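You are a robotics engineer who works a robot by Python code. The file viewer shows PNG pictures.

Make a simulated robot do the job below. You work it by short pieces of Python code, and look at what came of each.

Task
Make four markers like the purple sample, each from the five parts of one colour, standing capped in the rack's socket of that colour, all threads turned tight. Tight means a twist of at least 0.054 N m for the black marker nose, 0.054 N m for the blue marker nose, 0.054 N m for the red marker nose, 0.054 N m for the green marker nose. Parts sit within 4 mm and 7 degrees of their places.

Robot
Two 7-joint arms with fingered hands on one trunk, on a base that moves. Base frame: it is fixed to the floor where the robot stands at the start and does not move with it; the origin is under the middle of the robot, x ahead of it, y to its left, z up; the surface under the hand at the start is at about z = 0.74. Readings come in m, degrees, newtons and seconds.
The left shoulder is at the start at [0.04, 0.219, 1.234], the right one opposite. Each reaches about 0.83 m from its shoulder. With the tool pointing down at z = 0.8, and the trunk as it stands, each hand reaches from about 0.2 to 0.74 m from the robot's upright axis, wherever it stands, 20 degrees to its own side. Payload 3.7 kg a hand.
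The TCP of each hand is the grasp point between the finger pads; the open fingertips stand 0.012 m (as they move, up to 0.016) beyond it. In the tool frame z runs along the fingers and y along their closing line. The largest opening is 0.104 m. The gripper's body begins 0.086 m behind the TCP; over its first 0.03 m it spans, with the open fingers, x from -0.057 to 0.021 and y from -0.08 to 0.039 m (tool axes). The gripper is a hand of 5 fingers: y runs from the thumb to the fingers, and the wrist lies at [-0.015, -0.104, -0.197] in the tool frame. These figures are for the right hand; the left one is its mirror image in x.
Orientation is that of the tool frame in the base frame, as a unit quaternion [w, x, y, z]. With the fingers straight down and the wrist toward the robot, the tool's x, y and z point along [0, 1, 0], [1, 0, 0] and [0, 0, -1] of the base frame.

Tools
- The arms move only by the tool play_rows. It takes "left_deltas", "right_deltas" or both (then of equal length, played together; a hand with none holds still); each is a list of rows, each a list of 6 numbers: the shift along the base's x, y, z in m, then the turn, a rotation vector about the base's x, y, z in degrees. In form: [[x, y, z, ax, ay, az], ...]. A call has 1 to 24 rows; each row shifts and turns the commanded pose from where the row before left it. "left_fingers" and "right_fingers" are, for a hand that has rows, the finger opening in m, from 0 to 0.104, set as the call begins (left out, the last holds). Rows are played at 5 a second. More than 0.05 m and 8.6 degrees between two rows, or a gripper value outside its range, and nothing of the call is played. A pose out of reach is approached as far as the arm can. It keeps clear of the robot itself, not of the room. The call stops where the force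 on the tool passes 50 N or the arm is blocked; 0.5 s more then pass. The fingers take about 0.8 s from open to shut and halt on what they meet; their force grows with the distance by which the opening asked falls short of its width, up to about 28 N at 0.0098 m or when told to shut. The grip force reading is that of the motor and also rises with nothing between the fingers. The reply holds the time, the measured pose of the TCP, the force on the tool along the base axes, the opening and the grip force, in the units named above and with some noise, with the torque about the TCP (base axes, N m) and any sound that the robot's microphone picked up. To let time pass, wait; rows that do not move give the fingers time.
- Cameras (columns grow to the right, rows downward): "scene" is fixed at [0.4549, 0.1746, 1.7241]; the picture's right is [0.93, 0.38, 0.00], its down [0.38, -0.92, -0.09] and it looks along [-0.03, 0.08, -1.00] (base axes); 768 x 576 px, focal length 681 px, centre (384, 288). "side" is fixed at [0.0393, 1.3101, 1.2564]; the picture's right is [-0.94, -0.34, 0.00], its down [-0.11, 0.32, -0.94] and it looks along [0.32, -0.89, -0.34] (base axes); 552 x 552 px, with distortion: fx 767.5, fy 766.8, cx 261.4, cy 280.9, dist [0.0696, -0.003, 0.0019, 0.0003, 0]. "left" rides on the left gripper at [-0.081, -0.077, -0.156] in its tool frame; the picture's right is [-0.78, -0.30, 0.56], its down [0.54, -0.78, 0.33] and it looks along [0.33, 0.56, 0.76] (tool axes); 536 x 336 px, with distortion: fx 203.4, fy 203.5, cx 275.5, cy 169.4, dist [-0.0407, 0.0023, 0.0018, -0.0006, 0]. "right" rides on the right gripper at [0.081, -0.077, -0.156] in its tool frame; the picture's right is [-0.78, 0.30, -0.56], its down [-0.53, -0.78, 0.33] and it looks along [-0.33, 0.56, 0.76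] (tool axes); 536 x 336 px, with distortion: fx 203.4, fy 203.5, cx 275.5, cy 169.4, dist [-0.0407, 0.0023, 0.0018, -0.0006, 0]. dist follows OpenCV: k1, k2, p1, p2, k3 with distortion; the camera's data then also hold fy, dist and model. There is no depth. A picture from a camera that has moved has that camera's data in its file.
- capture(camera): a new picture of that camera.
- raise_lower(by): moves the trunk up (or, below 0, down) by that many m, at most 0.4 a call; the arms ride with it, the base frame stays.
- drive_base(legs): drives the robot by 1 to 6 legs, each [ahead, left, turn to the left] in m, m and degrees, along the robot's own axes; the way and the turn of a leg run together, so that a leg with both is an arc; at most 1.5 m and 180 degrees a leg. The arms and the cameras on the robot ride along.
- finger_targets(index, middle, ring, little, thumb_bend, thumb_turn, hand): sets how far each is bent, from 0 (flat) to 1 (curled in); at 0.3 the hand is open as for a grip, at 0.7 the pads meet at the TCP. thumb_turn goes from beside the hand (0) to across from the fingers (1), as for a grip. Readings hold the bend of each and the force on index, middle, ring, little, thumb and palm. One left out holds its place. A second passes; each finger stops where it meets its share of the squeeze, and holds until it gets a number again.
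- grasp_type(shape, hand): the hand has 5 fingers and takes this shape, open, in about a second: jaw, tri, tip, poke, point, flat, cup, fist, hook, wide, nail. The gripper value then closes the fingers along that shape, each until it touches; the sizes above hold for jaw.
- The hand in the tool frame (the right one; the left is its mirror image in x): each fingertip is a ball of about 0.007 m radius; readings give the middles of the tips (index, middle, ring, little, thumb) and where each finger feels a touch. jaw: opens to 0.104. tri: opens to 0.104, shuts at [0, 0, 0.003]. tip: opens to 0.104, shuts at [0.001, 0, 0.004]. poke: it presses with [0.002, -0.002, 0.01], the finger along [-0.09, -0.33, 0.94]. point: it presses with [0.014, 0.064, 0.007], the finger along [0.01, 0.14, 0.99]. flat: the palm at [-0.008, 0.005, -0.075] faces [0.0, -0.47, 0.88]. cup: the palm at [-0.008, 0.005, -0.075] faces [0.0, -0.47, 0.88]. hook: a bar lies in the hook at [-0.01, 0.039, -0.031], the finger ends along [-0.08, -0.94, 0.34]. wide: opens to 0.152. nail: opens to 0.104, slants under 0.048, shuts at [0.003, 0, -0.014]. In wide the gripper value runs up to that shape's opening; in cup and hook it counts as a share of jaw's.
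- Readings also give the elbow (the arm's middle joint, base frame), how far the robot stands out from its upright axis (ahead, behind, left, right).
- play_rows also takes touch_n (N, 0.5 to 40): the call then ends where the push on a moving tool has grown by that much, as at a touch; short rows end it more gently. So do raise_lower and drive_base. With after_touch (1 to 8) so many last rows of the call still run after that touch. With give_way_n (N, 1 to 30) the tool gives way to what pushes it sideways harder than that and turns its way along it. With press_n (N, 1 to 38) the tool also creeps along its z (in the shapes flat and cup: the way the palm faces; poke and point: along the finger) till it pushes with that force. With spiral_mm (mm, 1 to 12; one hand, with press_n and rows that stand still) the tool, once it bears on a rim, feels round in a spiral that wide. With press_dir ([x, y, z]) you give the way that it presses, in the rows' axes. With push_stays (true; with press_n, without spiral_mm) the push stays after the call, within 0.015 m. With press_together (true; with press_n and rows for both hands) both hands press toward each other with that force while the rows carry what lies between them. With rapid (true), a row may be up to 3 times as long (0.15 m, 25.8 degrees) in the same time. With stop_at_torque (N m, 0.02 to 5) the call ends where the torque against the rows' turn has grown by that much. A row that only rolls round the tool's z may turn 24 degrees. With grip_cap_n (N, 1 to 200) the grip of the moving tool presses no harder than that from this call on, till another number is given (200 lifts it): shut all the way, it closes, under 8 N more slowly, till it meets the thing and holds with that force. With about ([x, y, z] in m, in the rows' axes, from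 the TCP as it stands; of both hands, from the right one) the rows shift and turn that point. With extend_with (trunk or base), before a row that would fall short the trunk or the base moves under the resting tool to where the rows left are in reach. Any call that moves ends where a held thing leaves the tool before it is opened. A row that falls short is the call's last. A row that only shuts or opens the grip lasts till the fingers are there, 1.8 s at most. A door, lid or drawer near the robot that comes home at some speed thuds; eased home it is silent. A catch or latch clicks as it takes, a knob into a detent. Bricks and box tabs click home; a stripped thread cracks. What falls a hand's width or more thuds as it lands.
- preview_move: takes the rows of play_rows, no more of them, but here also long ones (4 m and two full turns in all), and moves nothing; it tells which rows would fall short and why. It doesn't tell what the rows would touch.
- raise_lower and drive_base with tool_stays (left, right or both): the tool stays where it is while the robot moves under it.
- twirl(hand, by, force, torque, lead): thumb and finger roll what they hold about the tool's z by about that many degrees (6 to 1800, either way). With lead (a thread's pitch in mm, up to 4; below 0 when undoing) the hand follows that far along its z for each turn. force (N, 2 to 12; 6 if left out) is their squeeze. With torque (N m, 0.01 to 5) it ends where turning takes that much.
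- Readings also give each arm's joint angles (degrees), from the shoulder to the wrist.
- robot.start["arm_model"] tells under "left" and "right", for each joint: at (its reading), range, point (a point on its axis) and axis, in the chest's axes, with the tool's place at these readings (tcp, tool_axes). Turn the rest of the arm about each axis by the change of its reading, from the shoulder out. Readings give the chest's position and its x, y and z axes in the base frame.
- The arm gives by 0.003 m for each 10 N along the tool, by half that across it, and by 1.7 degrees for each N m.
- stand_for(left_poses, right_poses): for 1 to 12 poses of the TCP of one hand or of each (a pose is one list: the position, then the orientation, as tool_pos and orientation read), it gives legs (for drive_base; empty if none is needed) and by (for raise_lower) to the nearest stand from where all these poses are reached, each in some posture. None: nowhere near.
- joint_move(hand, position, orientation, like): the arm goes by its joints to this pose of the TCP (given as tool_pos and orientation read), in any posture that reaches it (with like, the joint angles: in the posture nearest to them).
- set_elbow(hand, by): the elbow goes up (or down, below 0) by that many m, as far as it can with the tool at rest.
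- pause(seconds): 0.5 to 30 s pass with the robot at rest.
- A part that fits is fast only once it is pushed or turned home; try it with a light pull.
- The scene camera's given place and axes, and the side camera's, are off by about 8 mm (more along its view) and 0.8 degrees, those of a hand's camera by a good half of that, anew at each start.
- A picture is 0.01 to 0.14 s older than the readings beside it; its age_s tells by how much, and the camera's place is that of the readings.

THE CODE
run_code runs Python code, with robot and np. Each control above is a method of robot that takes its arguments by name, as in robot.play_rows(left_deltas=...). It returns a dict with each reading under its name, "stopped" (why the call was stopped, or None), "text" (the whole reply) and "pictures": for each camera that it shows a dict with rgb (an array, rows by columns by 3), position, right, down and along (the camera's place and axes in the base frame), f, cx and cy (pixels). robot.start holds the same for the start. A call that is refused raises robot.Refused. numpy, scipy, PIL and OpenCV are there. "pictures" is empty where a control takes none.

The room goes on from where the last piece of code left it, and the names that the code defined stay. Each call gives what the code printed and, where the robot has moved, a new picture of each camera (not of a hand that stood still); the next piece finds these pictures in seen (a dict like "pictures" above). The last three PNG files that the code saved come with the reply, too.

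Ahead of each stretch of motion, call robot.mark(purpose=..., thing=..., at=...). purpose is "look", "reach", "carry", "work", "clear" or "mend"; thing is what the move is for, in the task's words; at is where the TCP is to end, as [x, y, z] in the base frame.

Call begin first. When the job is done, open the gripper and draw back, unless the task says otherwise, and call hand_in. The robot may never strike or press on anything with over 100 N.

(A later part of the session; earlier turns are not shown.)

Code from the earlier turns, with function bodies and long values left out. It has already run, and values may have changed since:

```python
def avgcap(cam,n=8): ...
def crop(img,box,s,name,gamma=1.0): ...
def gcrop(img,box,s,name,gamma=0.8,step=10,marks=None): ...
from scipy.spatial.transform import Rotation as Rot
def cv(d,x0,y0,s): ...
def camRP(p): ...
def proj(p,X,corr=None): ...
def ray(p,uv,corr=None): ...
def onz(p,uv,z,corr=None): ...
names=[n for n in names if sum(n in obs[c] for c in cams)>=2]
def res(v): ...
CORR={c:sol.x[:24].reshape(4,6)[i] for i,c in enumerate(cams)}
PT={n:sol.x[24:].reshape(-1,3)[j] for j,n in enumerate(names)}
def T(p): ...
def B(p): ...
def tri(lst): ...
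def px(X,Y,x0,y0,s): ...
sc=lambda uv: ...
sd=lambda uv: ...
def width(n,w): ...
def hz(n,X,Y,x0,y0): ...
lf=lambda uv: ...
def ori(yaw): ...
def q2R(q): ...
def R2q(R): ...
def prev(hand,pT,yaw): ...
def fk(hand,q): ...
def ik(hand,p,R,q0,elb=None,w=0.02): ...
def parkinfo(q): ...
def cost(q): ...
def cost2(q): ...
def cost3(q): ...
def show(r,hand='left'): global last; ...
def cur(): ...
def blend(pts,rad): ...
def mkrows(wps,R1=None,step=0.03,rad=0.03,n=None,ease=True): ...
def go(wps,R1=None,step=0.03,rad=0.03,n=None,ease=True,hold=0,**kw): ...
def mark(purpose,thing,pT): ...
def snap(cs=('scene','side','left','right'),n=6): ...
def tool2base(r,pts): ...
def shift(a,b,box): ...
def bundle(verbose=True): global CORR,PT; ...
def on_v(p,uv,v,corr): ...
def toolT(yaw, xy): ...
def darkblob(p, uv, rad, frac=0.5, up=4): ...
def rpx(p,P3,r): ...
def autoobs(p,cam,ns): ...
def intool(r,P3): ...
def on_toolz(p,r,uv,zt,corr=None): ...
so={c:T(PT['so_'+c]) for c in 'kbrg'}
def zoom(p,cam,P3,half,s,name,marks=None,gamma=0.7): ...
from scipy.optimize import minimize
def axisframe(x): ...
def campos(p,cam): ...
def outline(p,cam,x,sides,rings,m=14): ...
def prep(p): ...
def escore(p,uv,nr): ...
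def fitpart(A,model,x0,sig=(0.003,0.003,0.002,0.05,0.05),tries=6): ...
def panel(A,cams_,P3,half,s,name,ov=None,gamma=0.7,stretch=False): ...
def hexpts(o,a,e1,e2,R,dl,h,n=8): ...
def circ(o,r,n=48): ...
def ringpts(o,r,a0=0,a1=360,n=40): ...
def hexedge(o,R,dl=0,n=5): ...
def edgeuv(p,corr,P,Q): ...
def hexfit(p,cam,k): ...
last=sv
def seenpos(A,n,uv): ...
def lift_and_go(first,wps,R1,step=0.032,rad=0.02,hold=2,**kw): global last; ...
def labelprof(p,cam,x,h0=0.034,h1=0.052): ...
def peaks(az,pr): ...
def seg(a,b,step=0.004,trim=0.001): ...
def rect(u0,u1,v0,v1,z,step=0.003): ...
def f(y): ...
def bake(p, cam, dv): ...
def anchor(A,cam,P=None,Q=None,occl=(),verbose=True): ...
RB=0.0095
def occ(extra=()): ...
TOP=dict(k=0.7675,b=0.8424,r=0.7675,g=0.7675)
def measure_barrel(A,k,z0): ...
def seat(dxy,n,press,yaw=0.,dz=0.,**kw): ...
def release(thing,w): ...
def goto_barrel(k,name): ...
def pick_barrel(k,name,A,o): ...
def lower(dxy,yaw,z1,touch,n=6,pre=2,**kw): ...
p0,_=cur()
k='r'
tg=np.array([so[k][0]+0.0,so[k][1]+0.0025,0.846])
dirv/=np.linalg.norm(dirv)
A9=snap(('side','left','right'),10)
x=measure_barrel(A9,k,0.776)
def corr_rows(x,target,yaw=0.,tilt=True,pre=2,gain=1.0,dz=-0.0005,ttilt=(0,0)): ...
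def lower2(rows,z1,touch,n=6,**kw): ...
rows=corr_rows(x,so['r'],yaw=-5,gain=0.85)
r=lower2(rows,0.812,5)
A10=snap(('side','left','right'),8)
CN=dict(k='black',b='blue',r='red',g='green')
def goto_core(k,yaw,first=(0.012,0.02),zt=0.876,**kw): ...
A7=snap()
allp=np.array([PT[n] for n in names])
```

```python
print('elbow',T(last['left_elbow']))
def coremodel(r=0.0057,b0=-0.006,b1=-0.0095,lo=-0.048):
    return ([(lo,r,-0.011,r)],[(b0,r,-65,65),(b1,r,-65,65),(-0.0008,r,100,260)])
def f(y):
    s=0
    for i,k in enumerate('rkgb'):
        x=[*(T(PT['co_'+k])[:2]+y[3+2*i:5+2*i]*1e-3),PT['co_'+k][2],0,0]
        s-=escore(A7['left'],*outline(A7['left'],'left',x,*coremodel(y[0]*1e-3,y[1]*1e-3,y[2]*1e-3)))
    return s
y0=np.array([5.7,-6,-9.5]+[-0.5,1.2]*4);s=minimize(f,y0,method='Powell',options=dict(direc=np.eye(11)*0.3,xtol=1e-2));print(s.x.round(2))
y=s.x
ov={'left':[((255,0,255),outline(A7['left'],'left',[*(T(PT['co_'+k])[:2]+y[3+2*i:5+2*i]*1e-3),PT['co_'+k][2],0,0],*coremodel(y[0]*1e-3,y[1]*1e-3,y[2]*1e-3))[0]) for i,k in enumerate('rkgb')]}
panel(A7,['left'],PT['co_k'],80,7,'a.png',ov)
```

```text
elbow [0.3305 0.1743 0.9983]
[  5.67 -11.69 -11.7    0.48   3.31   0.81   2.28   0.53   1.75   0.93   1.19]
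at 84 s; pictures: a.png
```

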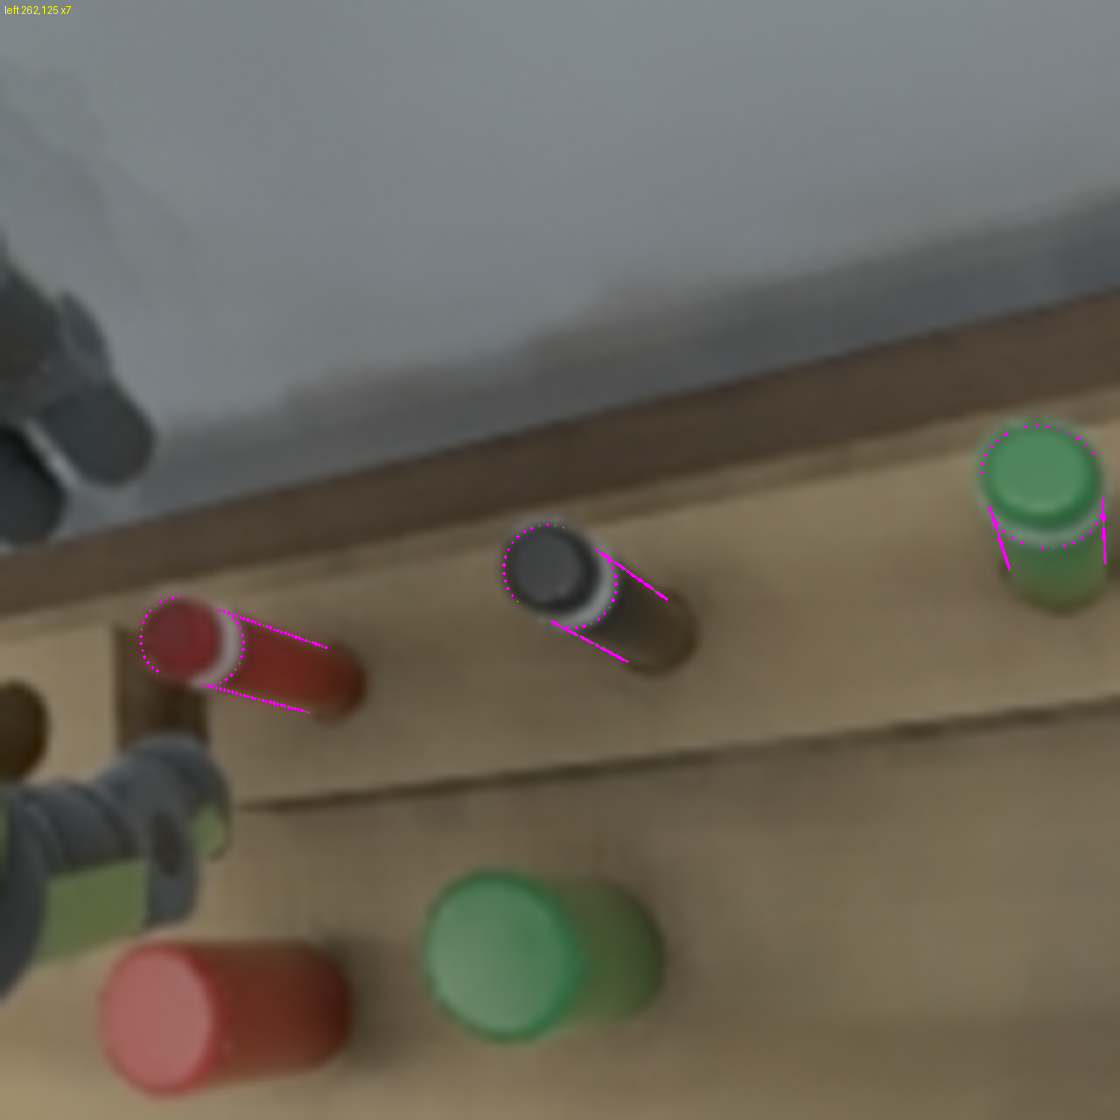

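```python
RC=0.00565
def close_at(g,cap,hold=2,tol=0.0005):
    p0,_=cur();e=(g-p0)*[1,1,0]
    if np.linalg.norm(e)<tol: e*=0
    r=robot.play_rows(left_deltas=[[float(v) for v in B(e*0.8)]+[0,0,0]]+[[0.]*6]*hold,left_fingers=0.0,grip_cap_n=cap);show(r);print(r['left_fingertips']);return r
pos=T(PT['co_r'])+[0.0002,0.0019,0]
g=pos-toolT(18,(-0.0008,-0.0003));g[2]=0.8195
r=go([g],ori(18),n=4,left_fingers=0.026);print(g)
r=close_at(g,9,hold=4)
A8=snap(('side','left'))
panel(A8,['side','left'],PT['co_r']-[0,0,0.015],30,9,'a.png')
```

```text
t 85.6 stop None | T [0.6681 0.0247 0.8191] rot(uvz) [-0.3 -0.2 17.6] F [0.4 0.1 0.7] M [ 0.034 -0.024 -0.01 ] w 0.0246 g 0.2 ff [0.0, 0.0, 0.0, 0.1, 0.0, 0.0]
   >> left joints allow a turn about the tool's z of: [110.0, -50.0]
[0.669  0.0255 0.8195]
t 87.7 stop None | T [0.6682 0.0251 0.8191] rot(uvz) [-0.3 -0.2 17.6] F [0.4 0.  0.4] M [-0.009  0.004  0.   ] w 0.0046 g 6.5 ff [4.3, 2.1, 0.0, 0.0, 4.9, 0.1]
   >> left joints allow a turn about the tool's z of: [110.0, -50.0]
[[-0.009, 0.0099, 0.0042], [0.0093, 0.0057, 0.0027], [0.0251, -0.0066, -0.0632], [0.0357, -0.0074, -0.0686], [-0.0003, -0.0104, 0.0032]]
at 88 s; pictures: scene, left, side, a.png
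```

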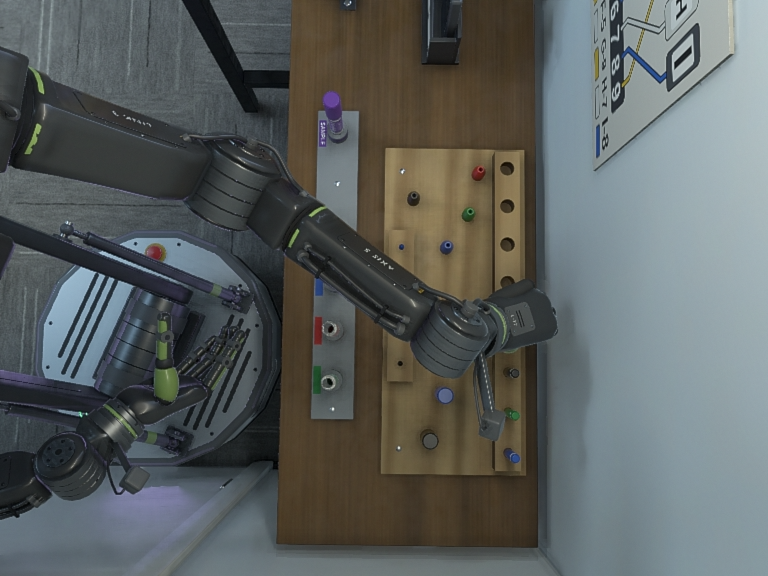

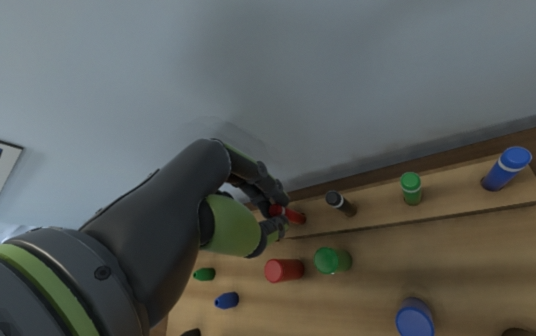

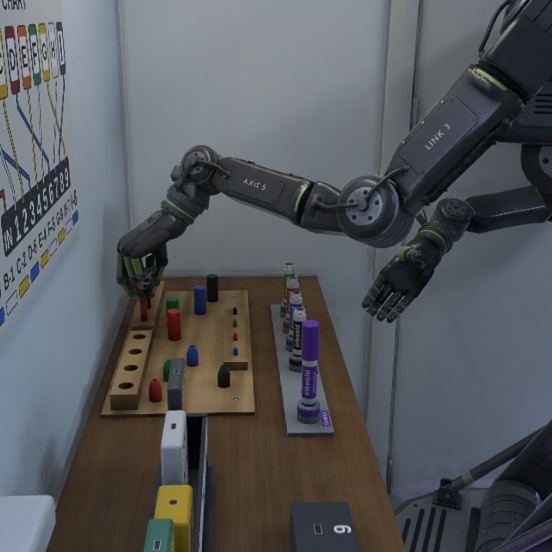

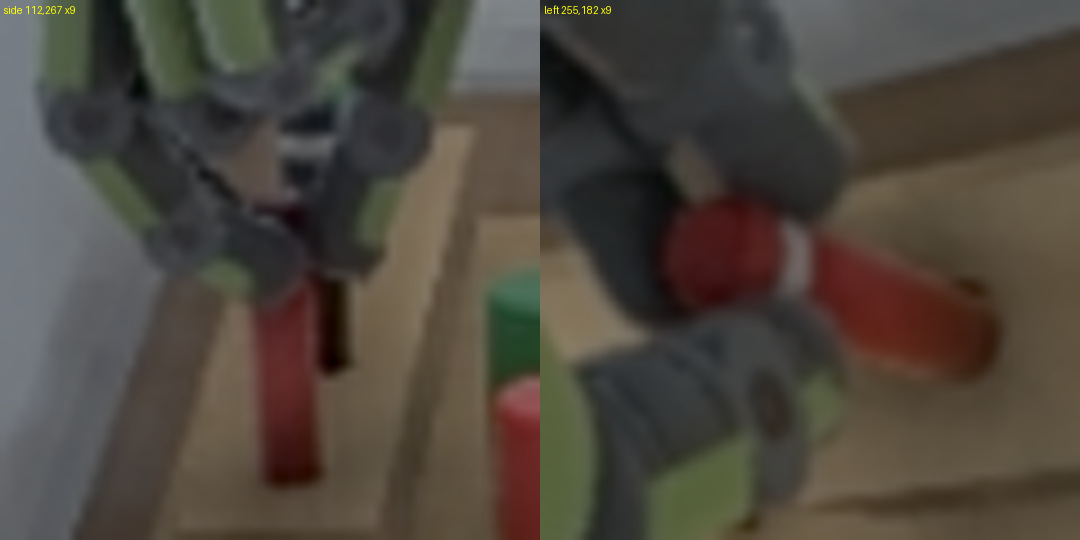

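```python
def barrel_top_scene(A,k):
    uv=proj(A['scene'],B([so[k][0],so[k][1],0.8424]),CORR['scene'])[0]
    def f(y):
        o=B([so[k][0]+y[0]*1e-3,so[k][1]+y[1]*1e-3,0.8424]);return -escore(A['scene'],*edgeuv(A['scene'],CORR['scene'],*ringpts(o,0.006)))
    b=min((minimize(f,y0,method='Nelder-Mead',options=dict(initial_simplex=np.array(y0)+np.vstack([np.zeros(2),np.eye(2)*0.7]))) for y0 in [(0,0),(1.5,1.5),(-1.5,1.5),(1.5,-1.5),(-1.5,-1.5)]),key=lambda s:s.fun)
    return b.x
print('red top',barrel_top_scene(A7,'r'),'green top',barrel_top_scene(A7,'g'))
BT={'r':so['r'][:2]+barrel_top_scene(A7,'r')*1e-3,'g':so['g'][:2]+barrel_top_scene(A7,'g')*1e-3}
def carry_core(k,yaw,zh=0.9215,off=(0.0,0.002)):
    p0,_=cur();tg=np.array([BT[k][0]+off[0],BT[k][1]+off[1],zh])
    mark('carry',CN[k]+' marker ink core',[tg[0],tg[1],0.858])
    dirv=(p0-tg)*[1,1,0];dirv/=np.linalg.norm(dirv)
    r=lift_and_go([0.008,0.012,0.014],[p0+[0,0,0.06],tg+dirv*0.10+[0,0,0.012],tg+dirv*0.012+[0,0,0.012],tg],ori(yaw),rad=0.03);print(r['left_fingertips'],r['left_joint angles'],T(r['left_elbow']))
carry_core('r',5)
A9=snap(('side','left','right'),10)
for c in('left','right'): anchor(A9,c,occl=occ())
panel(A9,['side','left','right'],B([BT['r'][0],BT['r'][1],0.862]),34,8,'a.png')
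```

```text
red top [-0.3057 -0.0358] green top [-0.0908 -0.1536]
t 91.7 stop None | T [0.4225 0.0245 0.9222] rot(uvz) [0.2 0.1 5.3] F [0.  0.9 0.5] M [-0.011 -0.028 -0.04 ] w 0.0028 g 9.5 ff [6.3, 2.4, 0.0, 0.0, 7.4, 0.0]
   >> left joints allow a turn about the tool's z of: [270.0, -20.0]
[[-0.0086, 0.0087, 0.0044], [0.0093, 0.0057, 0.0027], [0.025, -0.0034, -0.065], [0.037, -0.0042, -0.0713], [0.0003, -0.0086, 0.0034]] [11.4, 16.7, -28.7, 133.2, -11.6, -114.0, 50.5] [0.2178 0.238  0.9373]
anchor left 471 d mm [-1.18 -0.27  0.33] deg [-0.02  0.09 -0.07]
anchor right 590 d mm [0.17 0.53 1.51] deg [ 0.03 -0.06  0.07]
at 92 s; pictures: scene, left, side, a.png
```

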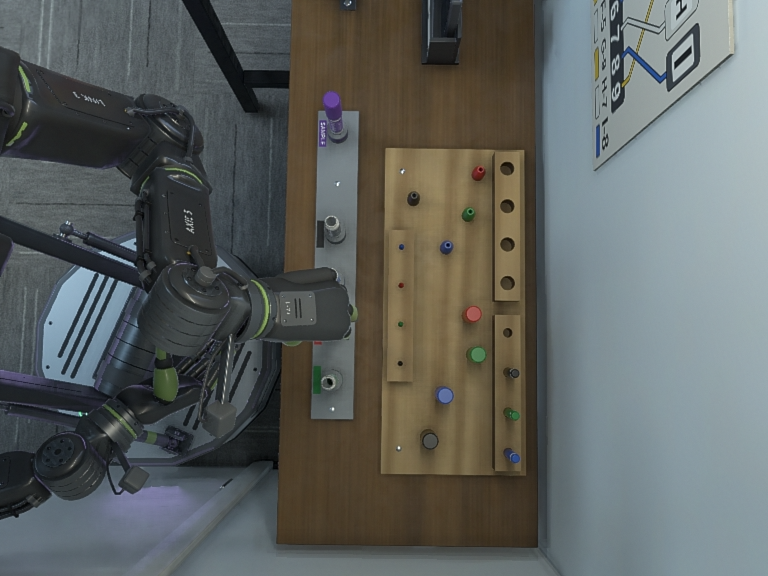

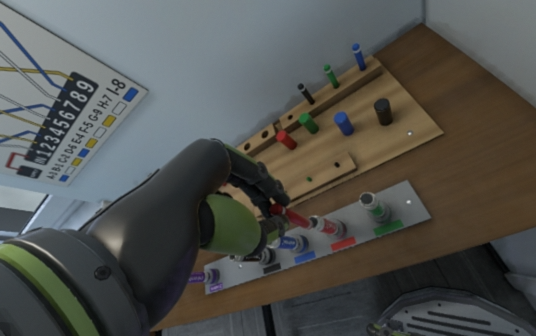

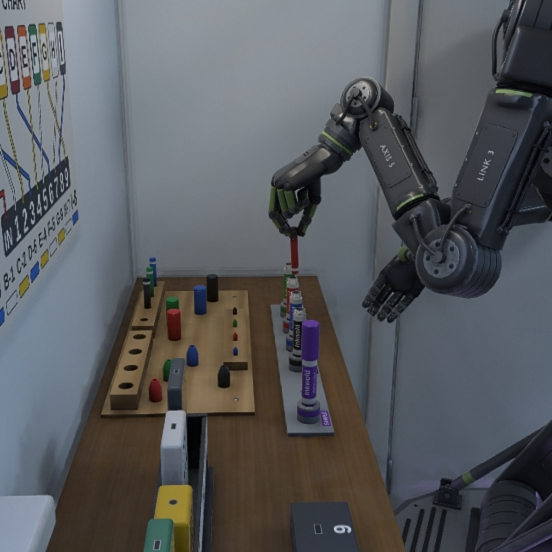

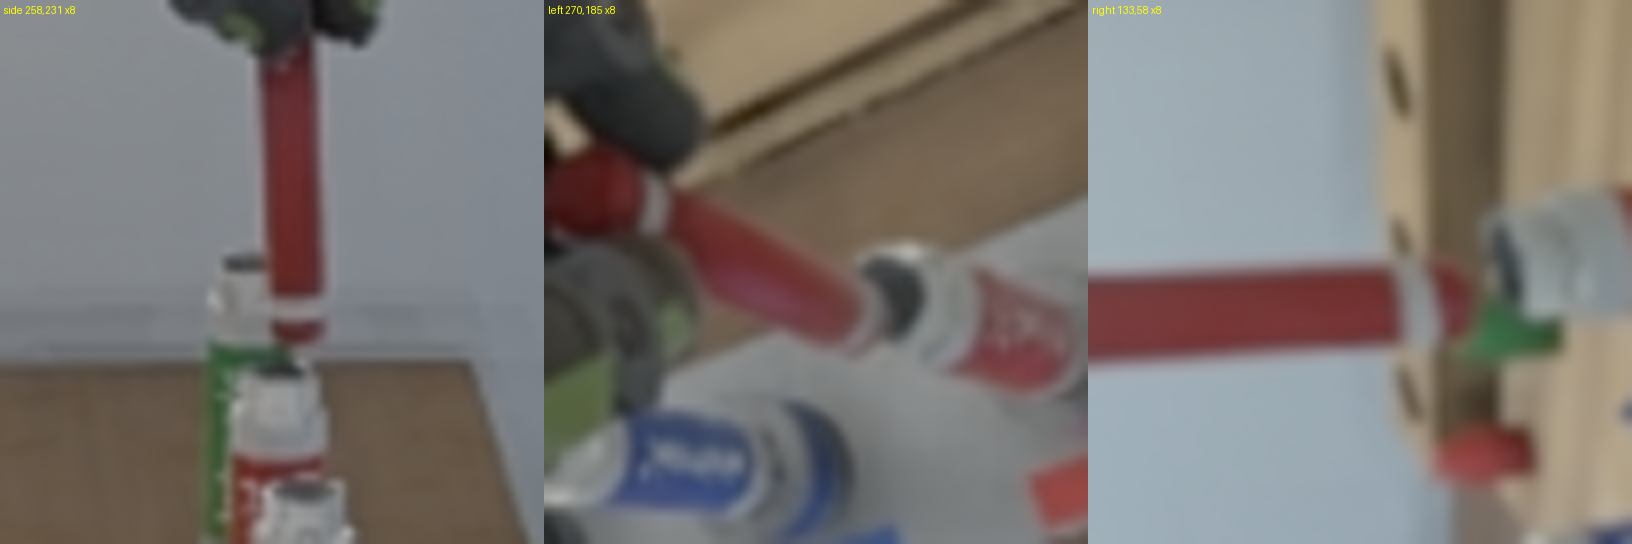

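```python
LC=0.074
MC={'side':([(0.012,RC,0.055,RC)],[(0.0055,RC,-60,60),(0.009,RC,-60,60)]),
    'right':([(0.010,RC,0.055,RC)],[(0.0055,RC,-60,60),(0.009,RC,-60,60)]),
    'left':([(0.010,RC,0.045,RC)],[(0.009,RC,-60,60),(LC-0.0055,RC,-40,40),(LC-0.009,RC,-40,40)])}
MBT={'side':([(0.070,RB,0.084,RB),(0.086,0.0076,0.093,0.0076)],[(0.077,RB,-60,60),(0.094,0.0061,-180,180)]),
    'right':([(0.032,RB,0.084,RB)],[(0.023,RB,-60,60),(0.031,RB,-60,60),(0.077,RB,-60,60),(0.094,0.0061,-180,180)]),
    'left':([(0.031,RB,0.075,RB)],[(0.031,RB,-60,60),(0.077,RB,-60,60),(0.094,0.0061,-110,110)])}
def along(x,h): return T(axisframe(x)[0]+h*axisframe(x)[1])
def fit_standing(A,k,model=None):
    xb=fitpart(A,model or MBT,[so[k][0],so[k][1],0.7483,0,0],sig=(0.0006,0.0006,0.0006,0.02,0.02),tries=4)
    print('barrel foot',((xb[:3]-[*so[k][:2],0.7483])*1000).round(2),'top',((along(xb,0.094)-[*so[k][:2],0.8424])*1000).round(2),'tilt',np.degrees(xb[3:]).round(2));return xb
def measure_core(A,k,guess=None):
    xb=fit_standing(A,k);top=along(xb,0.094);p0=T(A['r']['left_tool_pos'])
    best=None
    for tu in(-0.05,0,0.05):
        for tv in(-0.05,0,0.05):
            x0=np.array([p0[0]-tu*0.068,p0[1]-0.002-tv*0.068,p0[2]-0.0715,tu,tv])
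            xx=fitpart(A,MC,x0,sig=(0.004,0.004,0.003,0.06,0.06),tries=1);sc_=sum(escore(A[c],*outline(A[c],c,xx,*MC[c])) for c in MC)
            if best is None or sc_>best[0]: best=(sc_,xx)
    x=best[1];print('core off mm',((x[:3]-top)*1000).round(2),'tilt',np.degrees(x[3:]).round(2),'in tool',intool(A['r'],B(along(x,LC)))*1000)
    ov={c:[((255,0,255),outline(A[c],c,x,*MC[c])[0]),((255,255,0),outline(A[c],c,xb,*MBT[c])[0])] for c in MC}
    panel(A,['side','left','right'],B(top+[0,0,0.015]),38,7,'a.png',ov);return x,xb,top
x,xb,top=measure_core(A9,'r')
```

```text
barrel foot [ 0.86  0.18 -0.32] top [-0.34  0.08 -0.43] tilt [-0.73 -0.06]
core off mm [-3.83  2.68  8.32] tilt [ 3.87 -2.12] in tool [-1.8535  1.3053 -1.8808]
at 92 s; pictures: a.png
```

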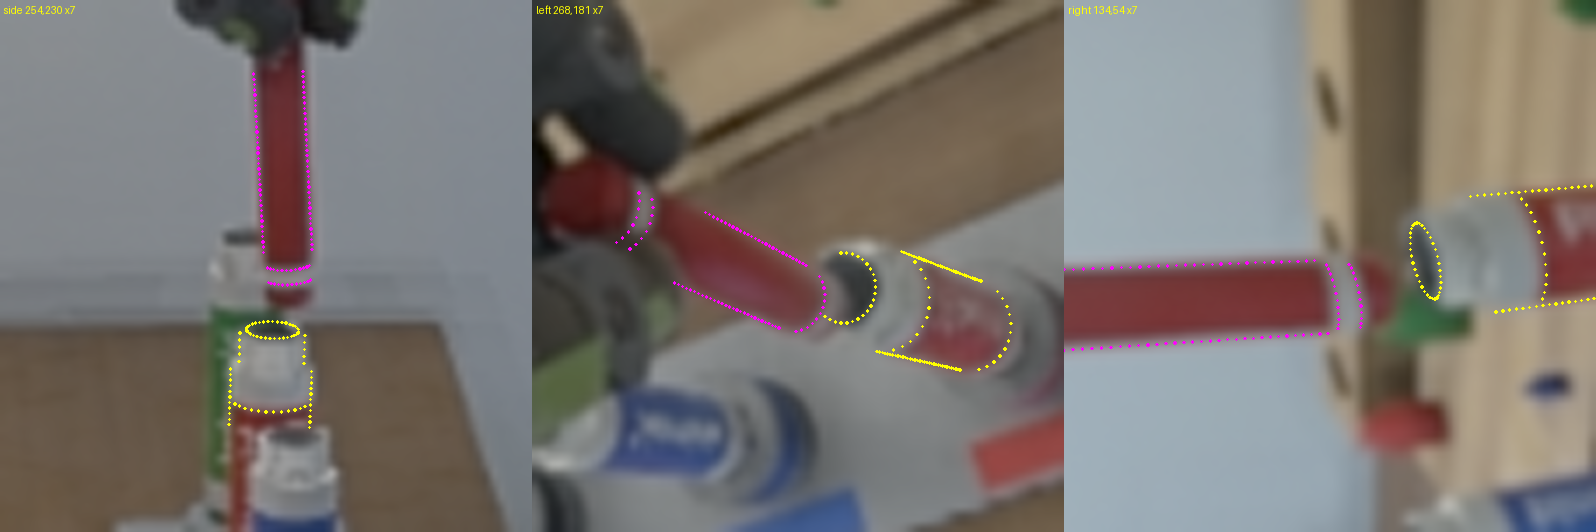

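```python
rows=corr_rows(x,top,pre=3,dz=-0.0017,ttilt=xb[3:]*0.5)+[[0.]*6]*2
t=robot.preview_move(left_deltas=rows)['text'];print(t[:200]);assert t.startswith('every')
r=robot.play_rows(left_deltas=rows);show(r)
A9=snap(('side','left','right'),10)
for c in('left','right'): anchor(A9,c,occl=occ())
x,xb,top=measure_core(A9,'r')
```

```text
every row is in reach
left fingertips at the last pose, as now bent (base frame): [[0.395, 0.174, 0.913], [0.384, 0.189, 0.913], [0.362, 0.199, 0.98], [0.356, 0.21, 0.985], [0.375, 0.174, 0.913]]
t 93.0 stop None | T [0.421  0.023  0.9167] rot(uvz) [-2.3 -3.8  5.3] F [-1.2 -0.2 -0.8] M [-0.019  0.007  0.   ] w 0.0028 g 9.0 ff [6.2, 2.4, 0.0, 0.1, 7.4, 0.0]
   >> left joints allow a turn about the tool's z of: [280.0, -30.0]
anchor left 492 d mm [-1.03 -1.39 -0.11] deg [-0.11  0.08 -0.08]
anchor right 590 d mm [0.13 0.55 1.52] deg [ 0.02 -0.06  0.06]
barrel foot [ 0.56  0.43 -0.33] top [-0.12  0.25 -0.43] tilt [-0.41 -0.11]
core off mm [-0.2  -0.14  3.1 ] tilt [-0.02  0.38] in tool [ 0.0526  1.9302 -2.2496]
at 93 s; pictures: scene, left, side, a.png
```

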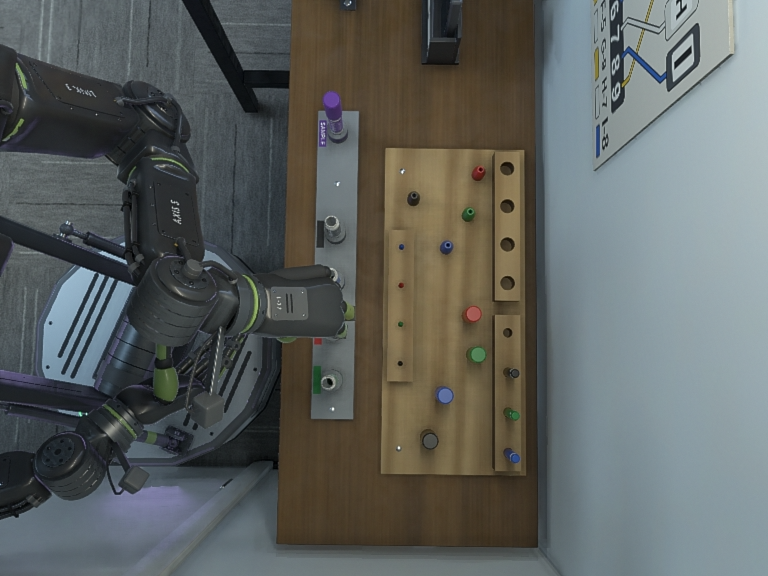

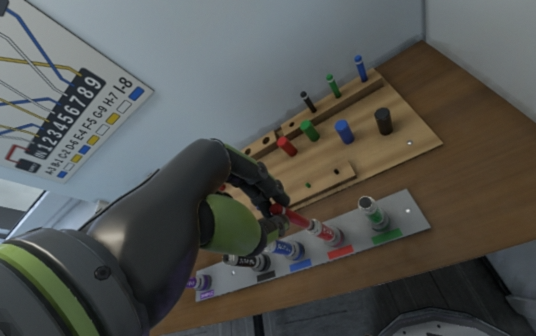

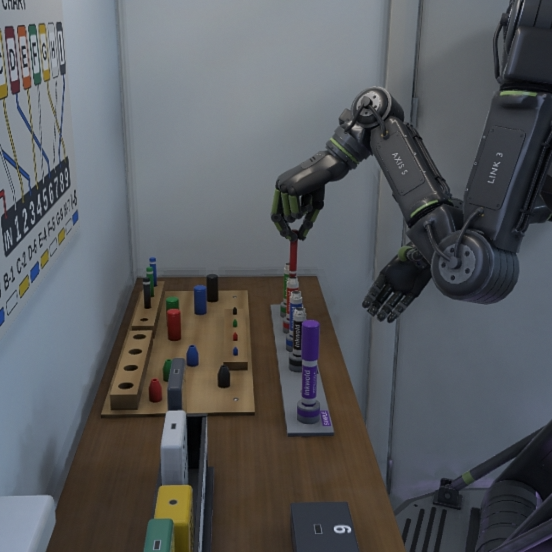

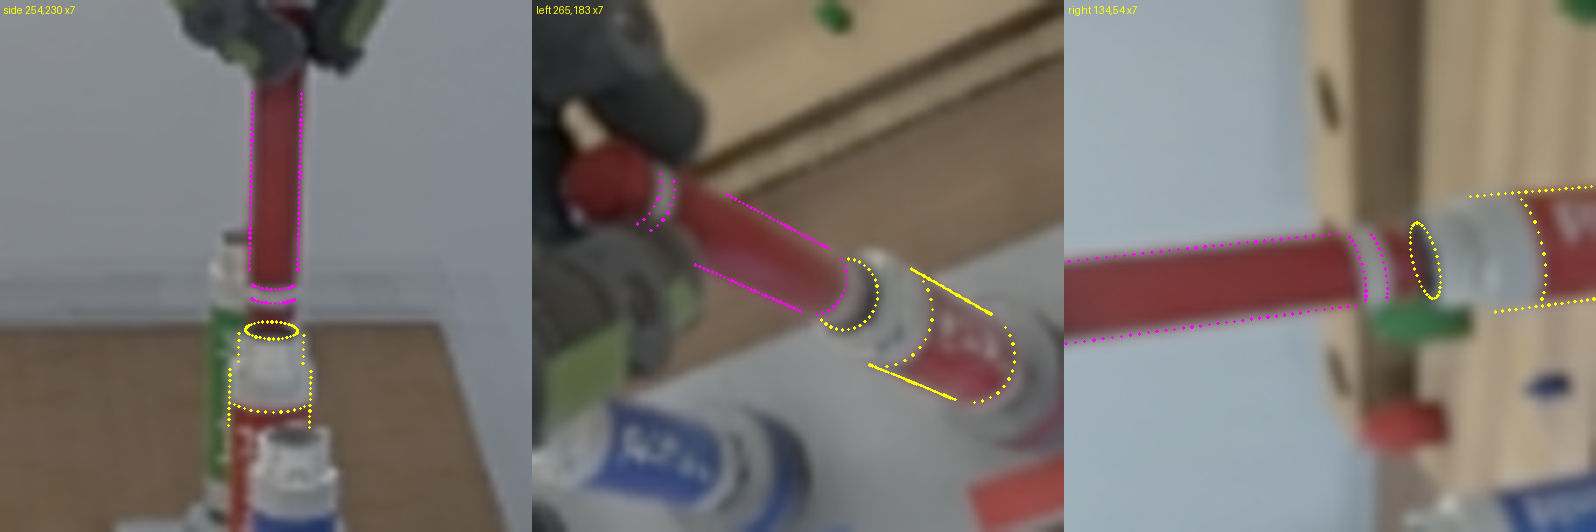

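```python
r=lower2([[0,0,-0.003,0,0,0],[0,0,-0.004,0,0,0]],0.856,3,n=10)
A10=snap(('side','left','right'),8)
panel(A10,['side','left','right'],B(top),34,8,'a.png')
```

```text
t 96.1 stop None | T [0.4217 0.0242 0.8549] rot(uvz) [-2.4 -3.8  5.3] F [ 0.3 -0.6  0. ] M [-0.022 -0.002  0.01 ] w 0.0038 g 8.9 ff [6.9, 1.9, 0.1, 0.1, 7.9, 0.0]
   >> left joints allow a turn about the tool's z of: [280.0, -50.0]
[[-0.0098, 0.0091, 0.0036], [0.0093, 0.0057, 0.0027], [0.025, -0.0034, -0.065], [0.037, -0.0042, -0.0713], [-0.0007, -0.0092, 0.0025]]
at 96 s; pictures: scene, left, side, a.png
```

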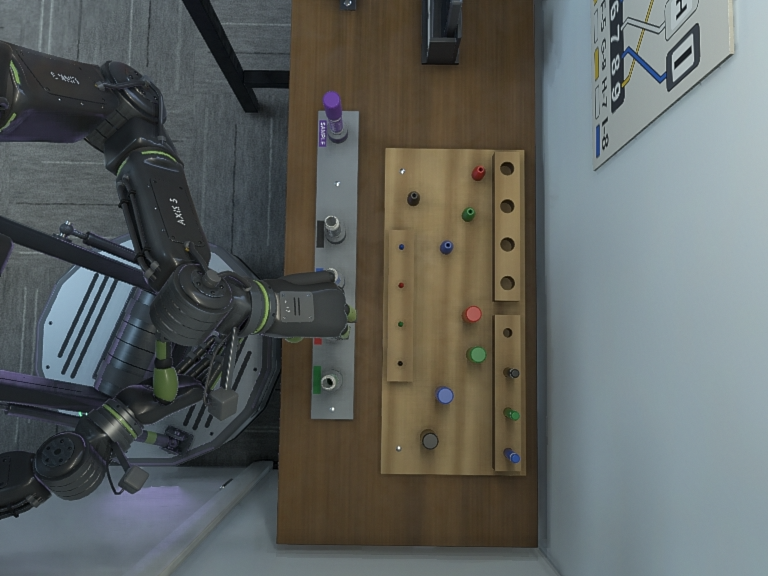

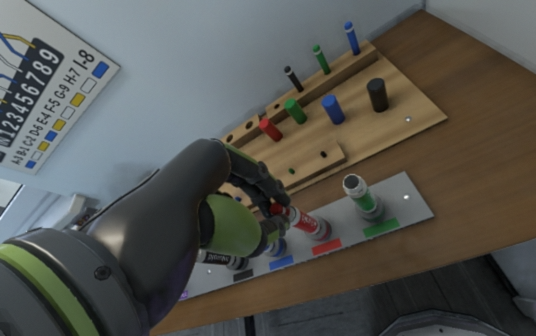

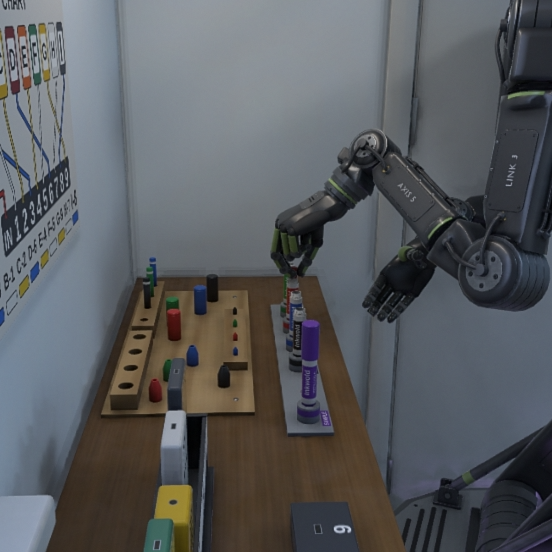

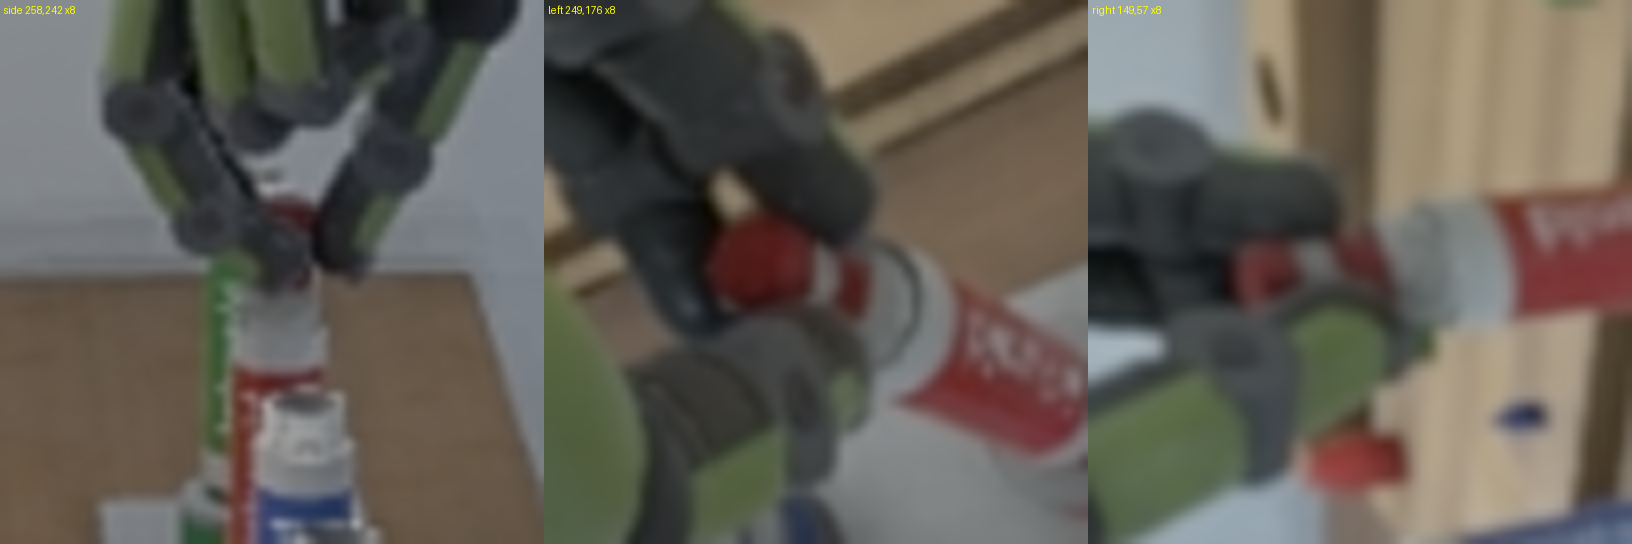

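```python
release('red marker ink core',0.026)
A10=snap(('side','left','right'),8)
panel(A10,['side','left','right'],B(top),34,8,'a.png')
```

```text
t 97.6 stop None | T [0.4213 0.0258 0.8544] rot(uvz) [-2.2 -3.9  5.3] F [-0.2 -1.4  1. ] M [ 0.037 -0.015  0.   ] w 0.0265 g 0.0 ff [0.1, 0.0, 0.1, 0.1, 0.1, 0.1]
   >> left joints allow a turn about the tool's z of: [280.0, -50.0]
at 98 s; pictures: scene, left, side, a.png
```

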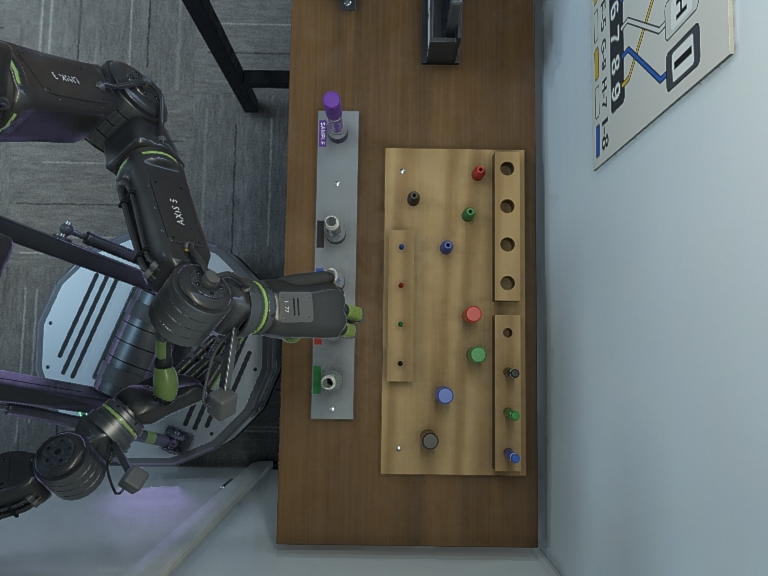

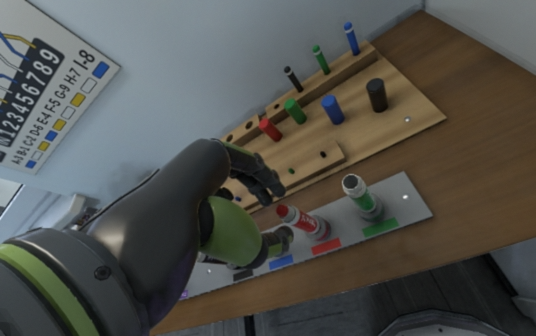

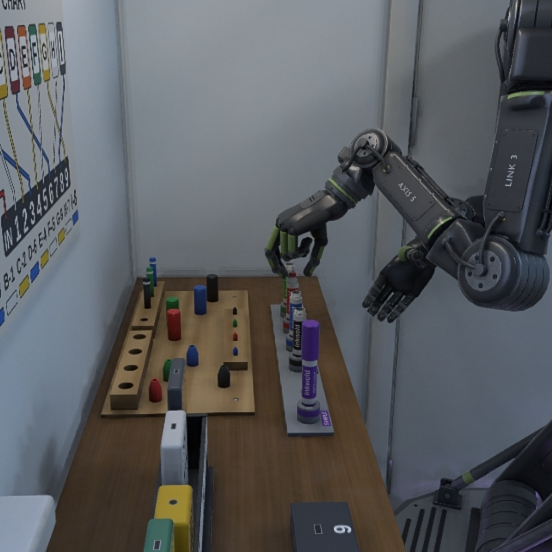

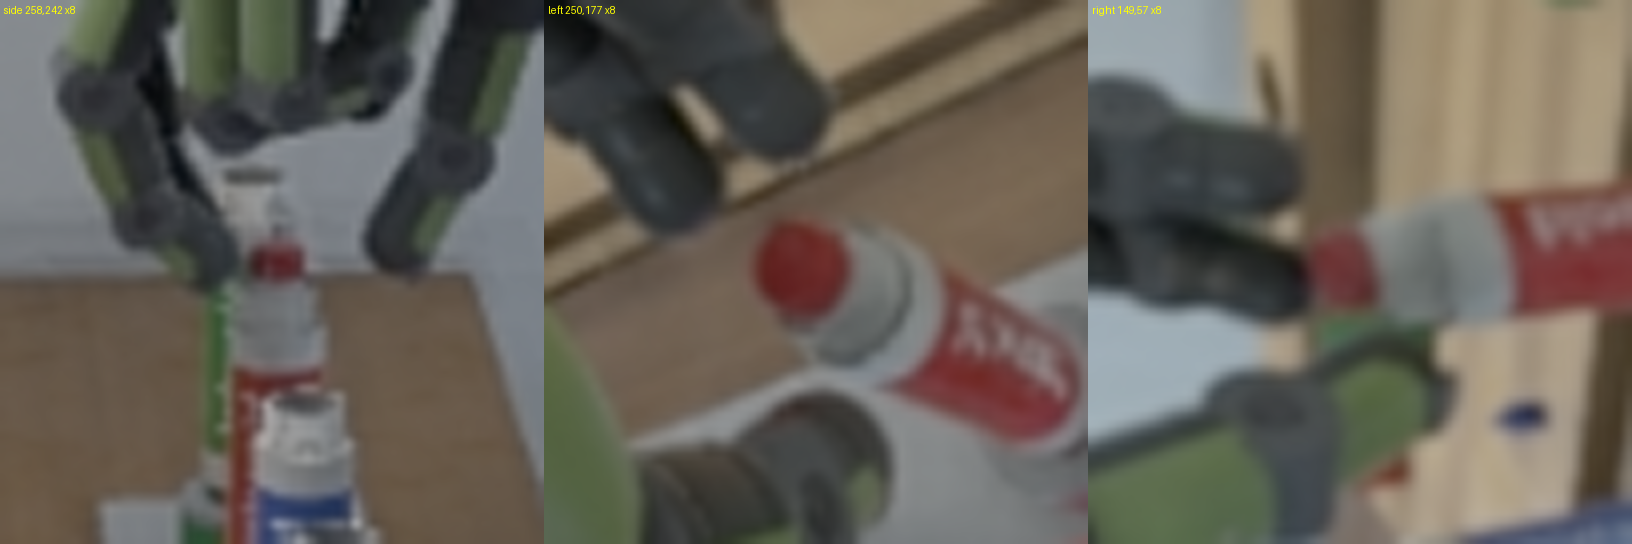

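```python
TOP['r']=0.849
def goto_core(k,yaw,first=(0.008,),zt=0.876,**kw):
    g=T(PT['co_'+k]);g[2]=0.8195;p0,_=cur()
    mark('reach',CN[k]+' marker ink core',g)
    r=lift_and_go(list(first),[[p0[0]+0.002,p0[1],zt],[g[0]-0.02,g[1]+0.02*(p0[1]-g[1])/0.24,0.868],[g[0],g[1]+0.001,0.838]],ori(yaw),rad=0.02,**kw);print(g,r['left_joint angles'],T(r['left_elbow']))
def see_core(A,k):
    base=T(PT['co_'+k]);m=([(-0.048,RC,-0.011,RC)],[(-0.0055,RC,-65,65),(-0.009,RC,-65,65),(-0.0012,RC,100,260)])
    def f(y): return -escore(A['left'],*outline(A['left'],'left',[base[0]+y[0]*1e-3,base[1]+y[1]*1e-3,base[2],0,0],*m))
    b=min((minimize(f,y0,method='Nelder-Mead',options=dict(initial_simplex=np.array(y0)+np.vstack([np.zeros(2),np.eye(2)*0.7]))) for y0 in [(0,0),(1.5,1.5),(-1.5,1.5),(1.5,-1.5),(-1.5,-1.5),(0,3)]),key=lambda s:s.fun)
    pos=base+[b.x[0]*1e-3,b.x[1]*1e-3,0];print('core seen at',b.x.round(2))
    panel(A,['left'],PT['co_'+k],30,9,'b.png',{'left':[((255,0,255),outline(A['left'],'left',[*pos,0,0],*m)[0])]});return pos
goto_core('k',18)
A7=snap()
pos=see_core(A7,'k')
panel(A7,['side','right'],B([*so['r'][:2],0.84]),30,9,'a.png')
```

```text
t 101.0 stop None | T [ 0.6704 -0.0337  0.8387] rot(uvz) [ 0.2 -0.1 17.8] F [-0.4  0.5  0.6] M [0.007 0.019 0.01 ] w 0.0264 g 0.2 ff [0.1, 0.0, 0.0, 0.0, 0.0, 0.0]
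   >> left joints allow a turn about the tool's z of: [100.0, -40.0]
[ 0.6681 -0.0321  0.8195] [43.1, 9.3, -30.8, 62.3, -5.6, -79.4, 62.3] [0.3457 0.1421 1.0178]
core seen at [1.39 1.36]
at 101 s; pictures: scene, left, side, b.png, a.png
```

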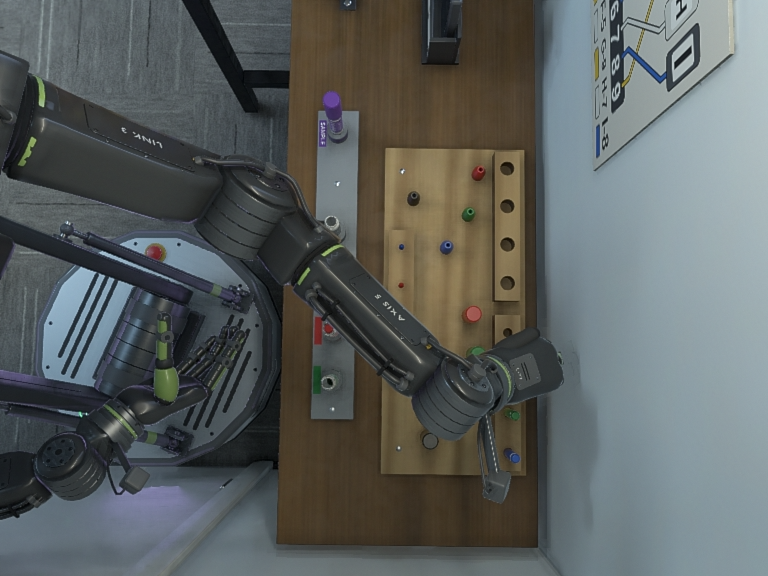

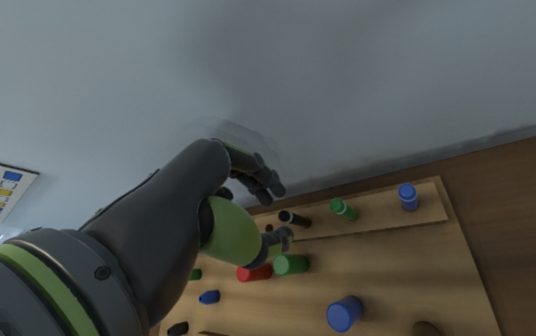

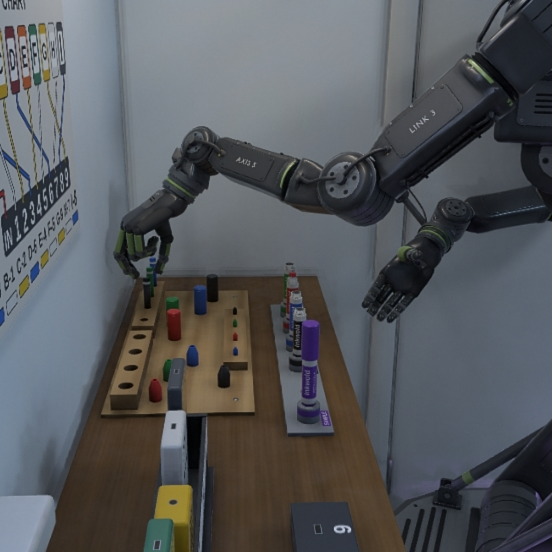

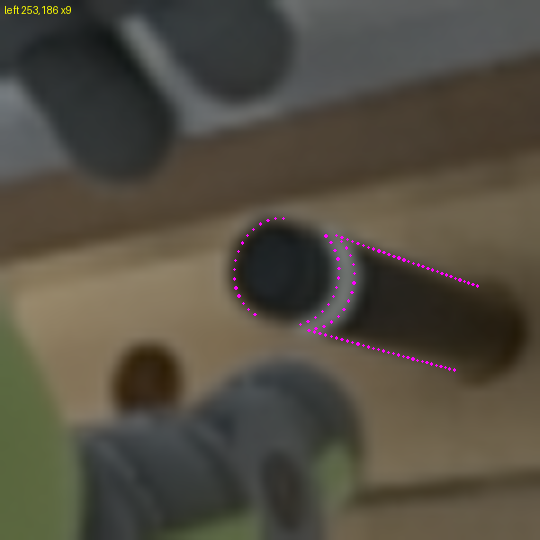

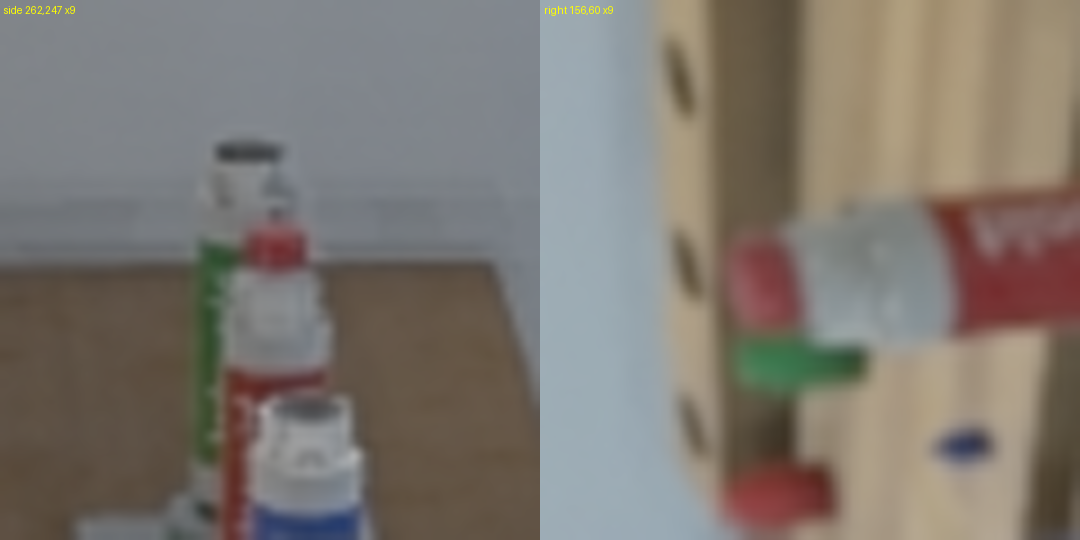

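```python
BT['k']=so['k'][:2].copy();BT['b']=so['b'][:2].copy()
def pick_core(k,pos,yaw):
    g=pos-toolT(yaw,(-0.0005,0.0003));g[2]=0.8195
    r=go([g],ori(yaw),n=3);print(g)
    r=close_at(g,9,hold=3)
    assert r['left_finger forces'][4]>2
def hover_core(k):
    A=snap(('side','left','right'),10)
    for c in('left','right'): anchor(A,c,occl=occ())
    return (A,)+measure_core(A,k)
pick_core('k',pos,18)
carry_core('k',5,off=(0.001,0.001))
A9,x,xb,top=hover_core('k')
```

```text
t 102.1 stop None | T [ 0.6667 -0.0291  0.8185] rot(uvz) [ 0.2 -0.1 17.8] F [ 0.   0.3 -0.5] M [-0.011 -0.028  0.03 ] w 0.0264 g 0.1 ff [0.0, 0.0, 0.1, 0.1, 0.0, 0.0]
   >> left joints allow a turn about the tool's z of: [100.0, -40.0]
[ 0.6691 -0.0303  0.8195]
t 103.3 stop None | T [ 0.6685 -0.0305  0.8199] rot(uvz) [-0.4  0.2 17.7] F [ 0.6 -0.1  0.3] M [ 0.032 -0.002 -0.01 ] w 0.0033 g 9.3 ff [2.3, 2.2, 0.1, 0.1, 3.9, 0.0]
   >> left joints allow a turn about the tool's z of: [100.0, -40.0]
[[-0.0094, 0.006, 0.0036], [0.0087, 0.0061, 0.0045], [0.0261, -0.0075, -0.0551], [0.0366, -0.0076, -0.062], [0.0006, -0.0132, 0.0034]]
t 108.0 stop None | T [0.4225 0.1658 0.9199] rot(uvz) [ 0.1 -0.3  5.6] F [-0.1 -0.6  0.2] M [ 0.028 -0.011 -0.02 ] w 0.0035 g 9.5 ff [4.5, 3.8, 0.0, 0.0, 8.0, 0.0]
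   >> left joints allow a turn about the tool's z of: [90.0, -20.0]
[[-0.0094, 0.006, 0.0036], [0.0092, 0.0063, 0.0033], [0.0252, -0.0036, -0.0656], [0.0367, -0.0065, -0.0695], [0.0002, -0.0112, 0.0018]] [-10.4, 43.0, -4.0, 143.4, 12.6, -98.1, 56.5] [0.1756 0.3978 1.0034]
anchor left 598 d mm [-0.11 -0.12 -0.3 ] deg [-0.02  0.02  0.03]
anchor right 589 d mm [ 0.77 -0.37  0.53] deg [-0.01  0.01  0.07]
barrel foot [ 0.6   0.63 -0.01] top [-0.08  0.6  -0.11] tilt [-0.41 -0.02]
core off mm [-3.8   1.43  6.43] tilt [3.18 0.37] in tool [-0.4234  0.7265 -2.6966]
at 108 s; pictures: scene, left, side, a.png
```

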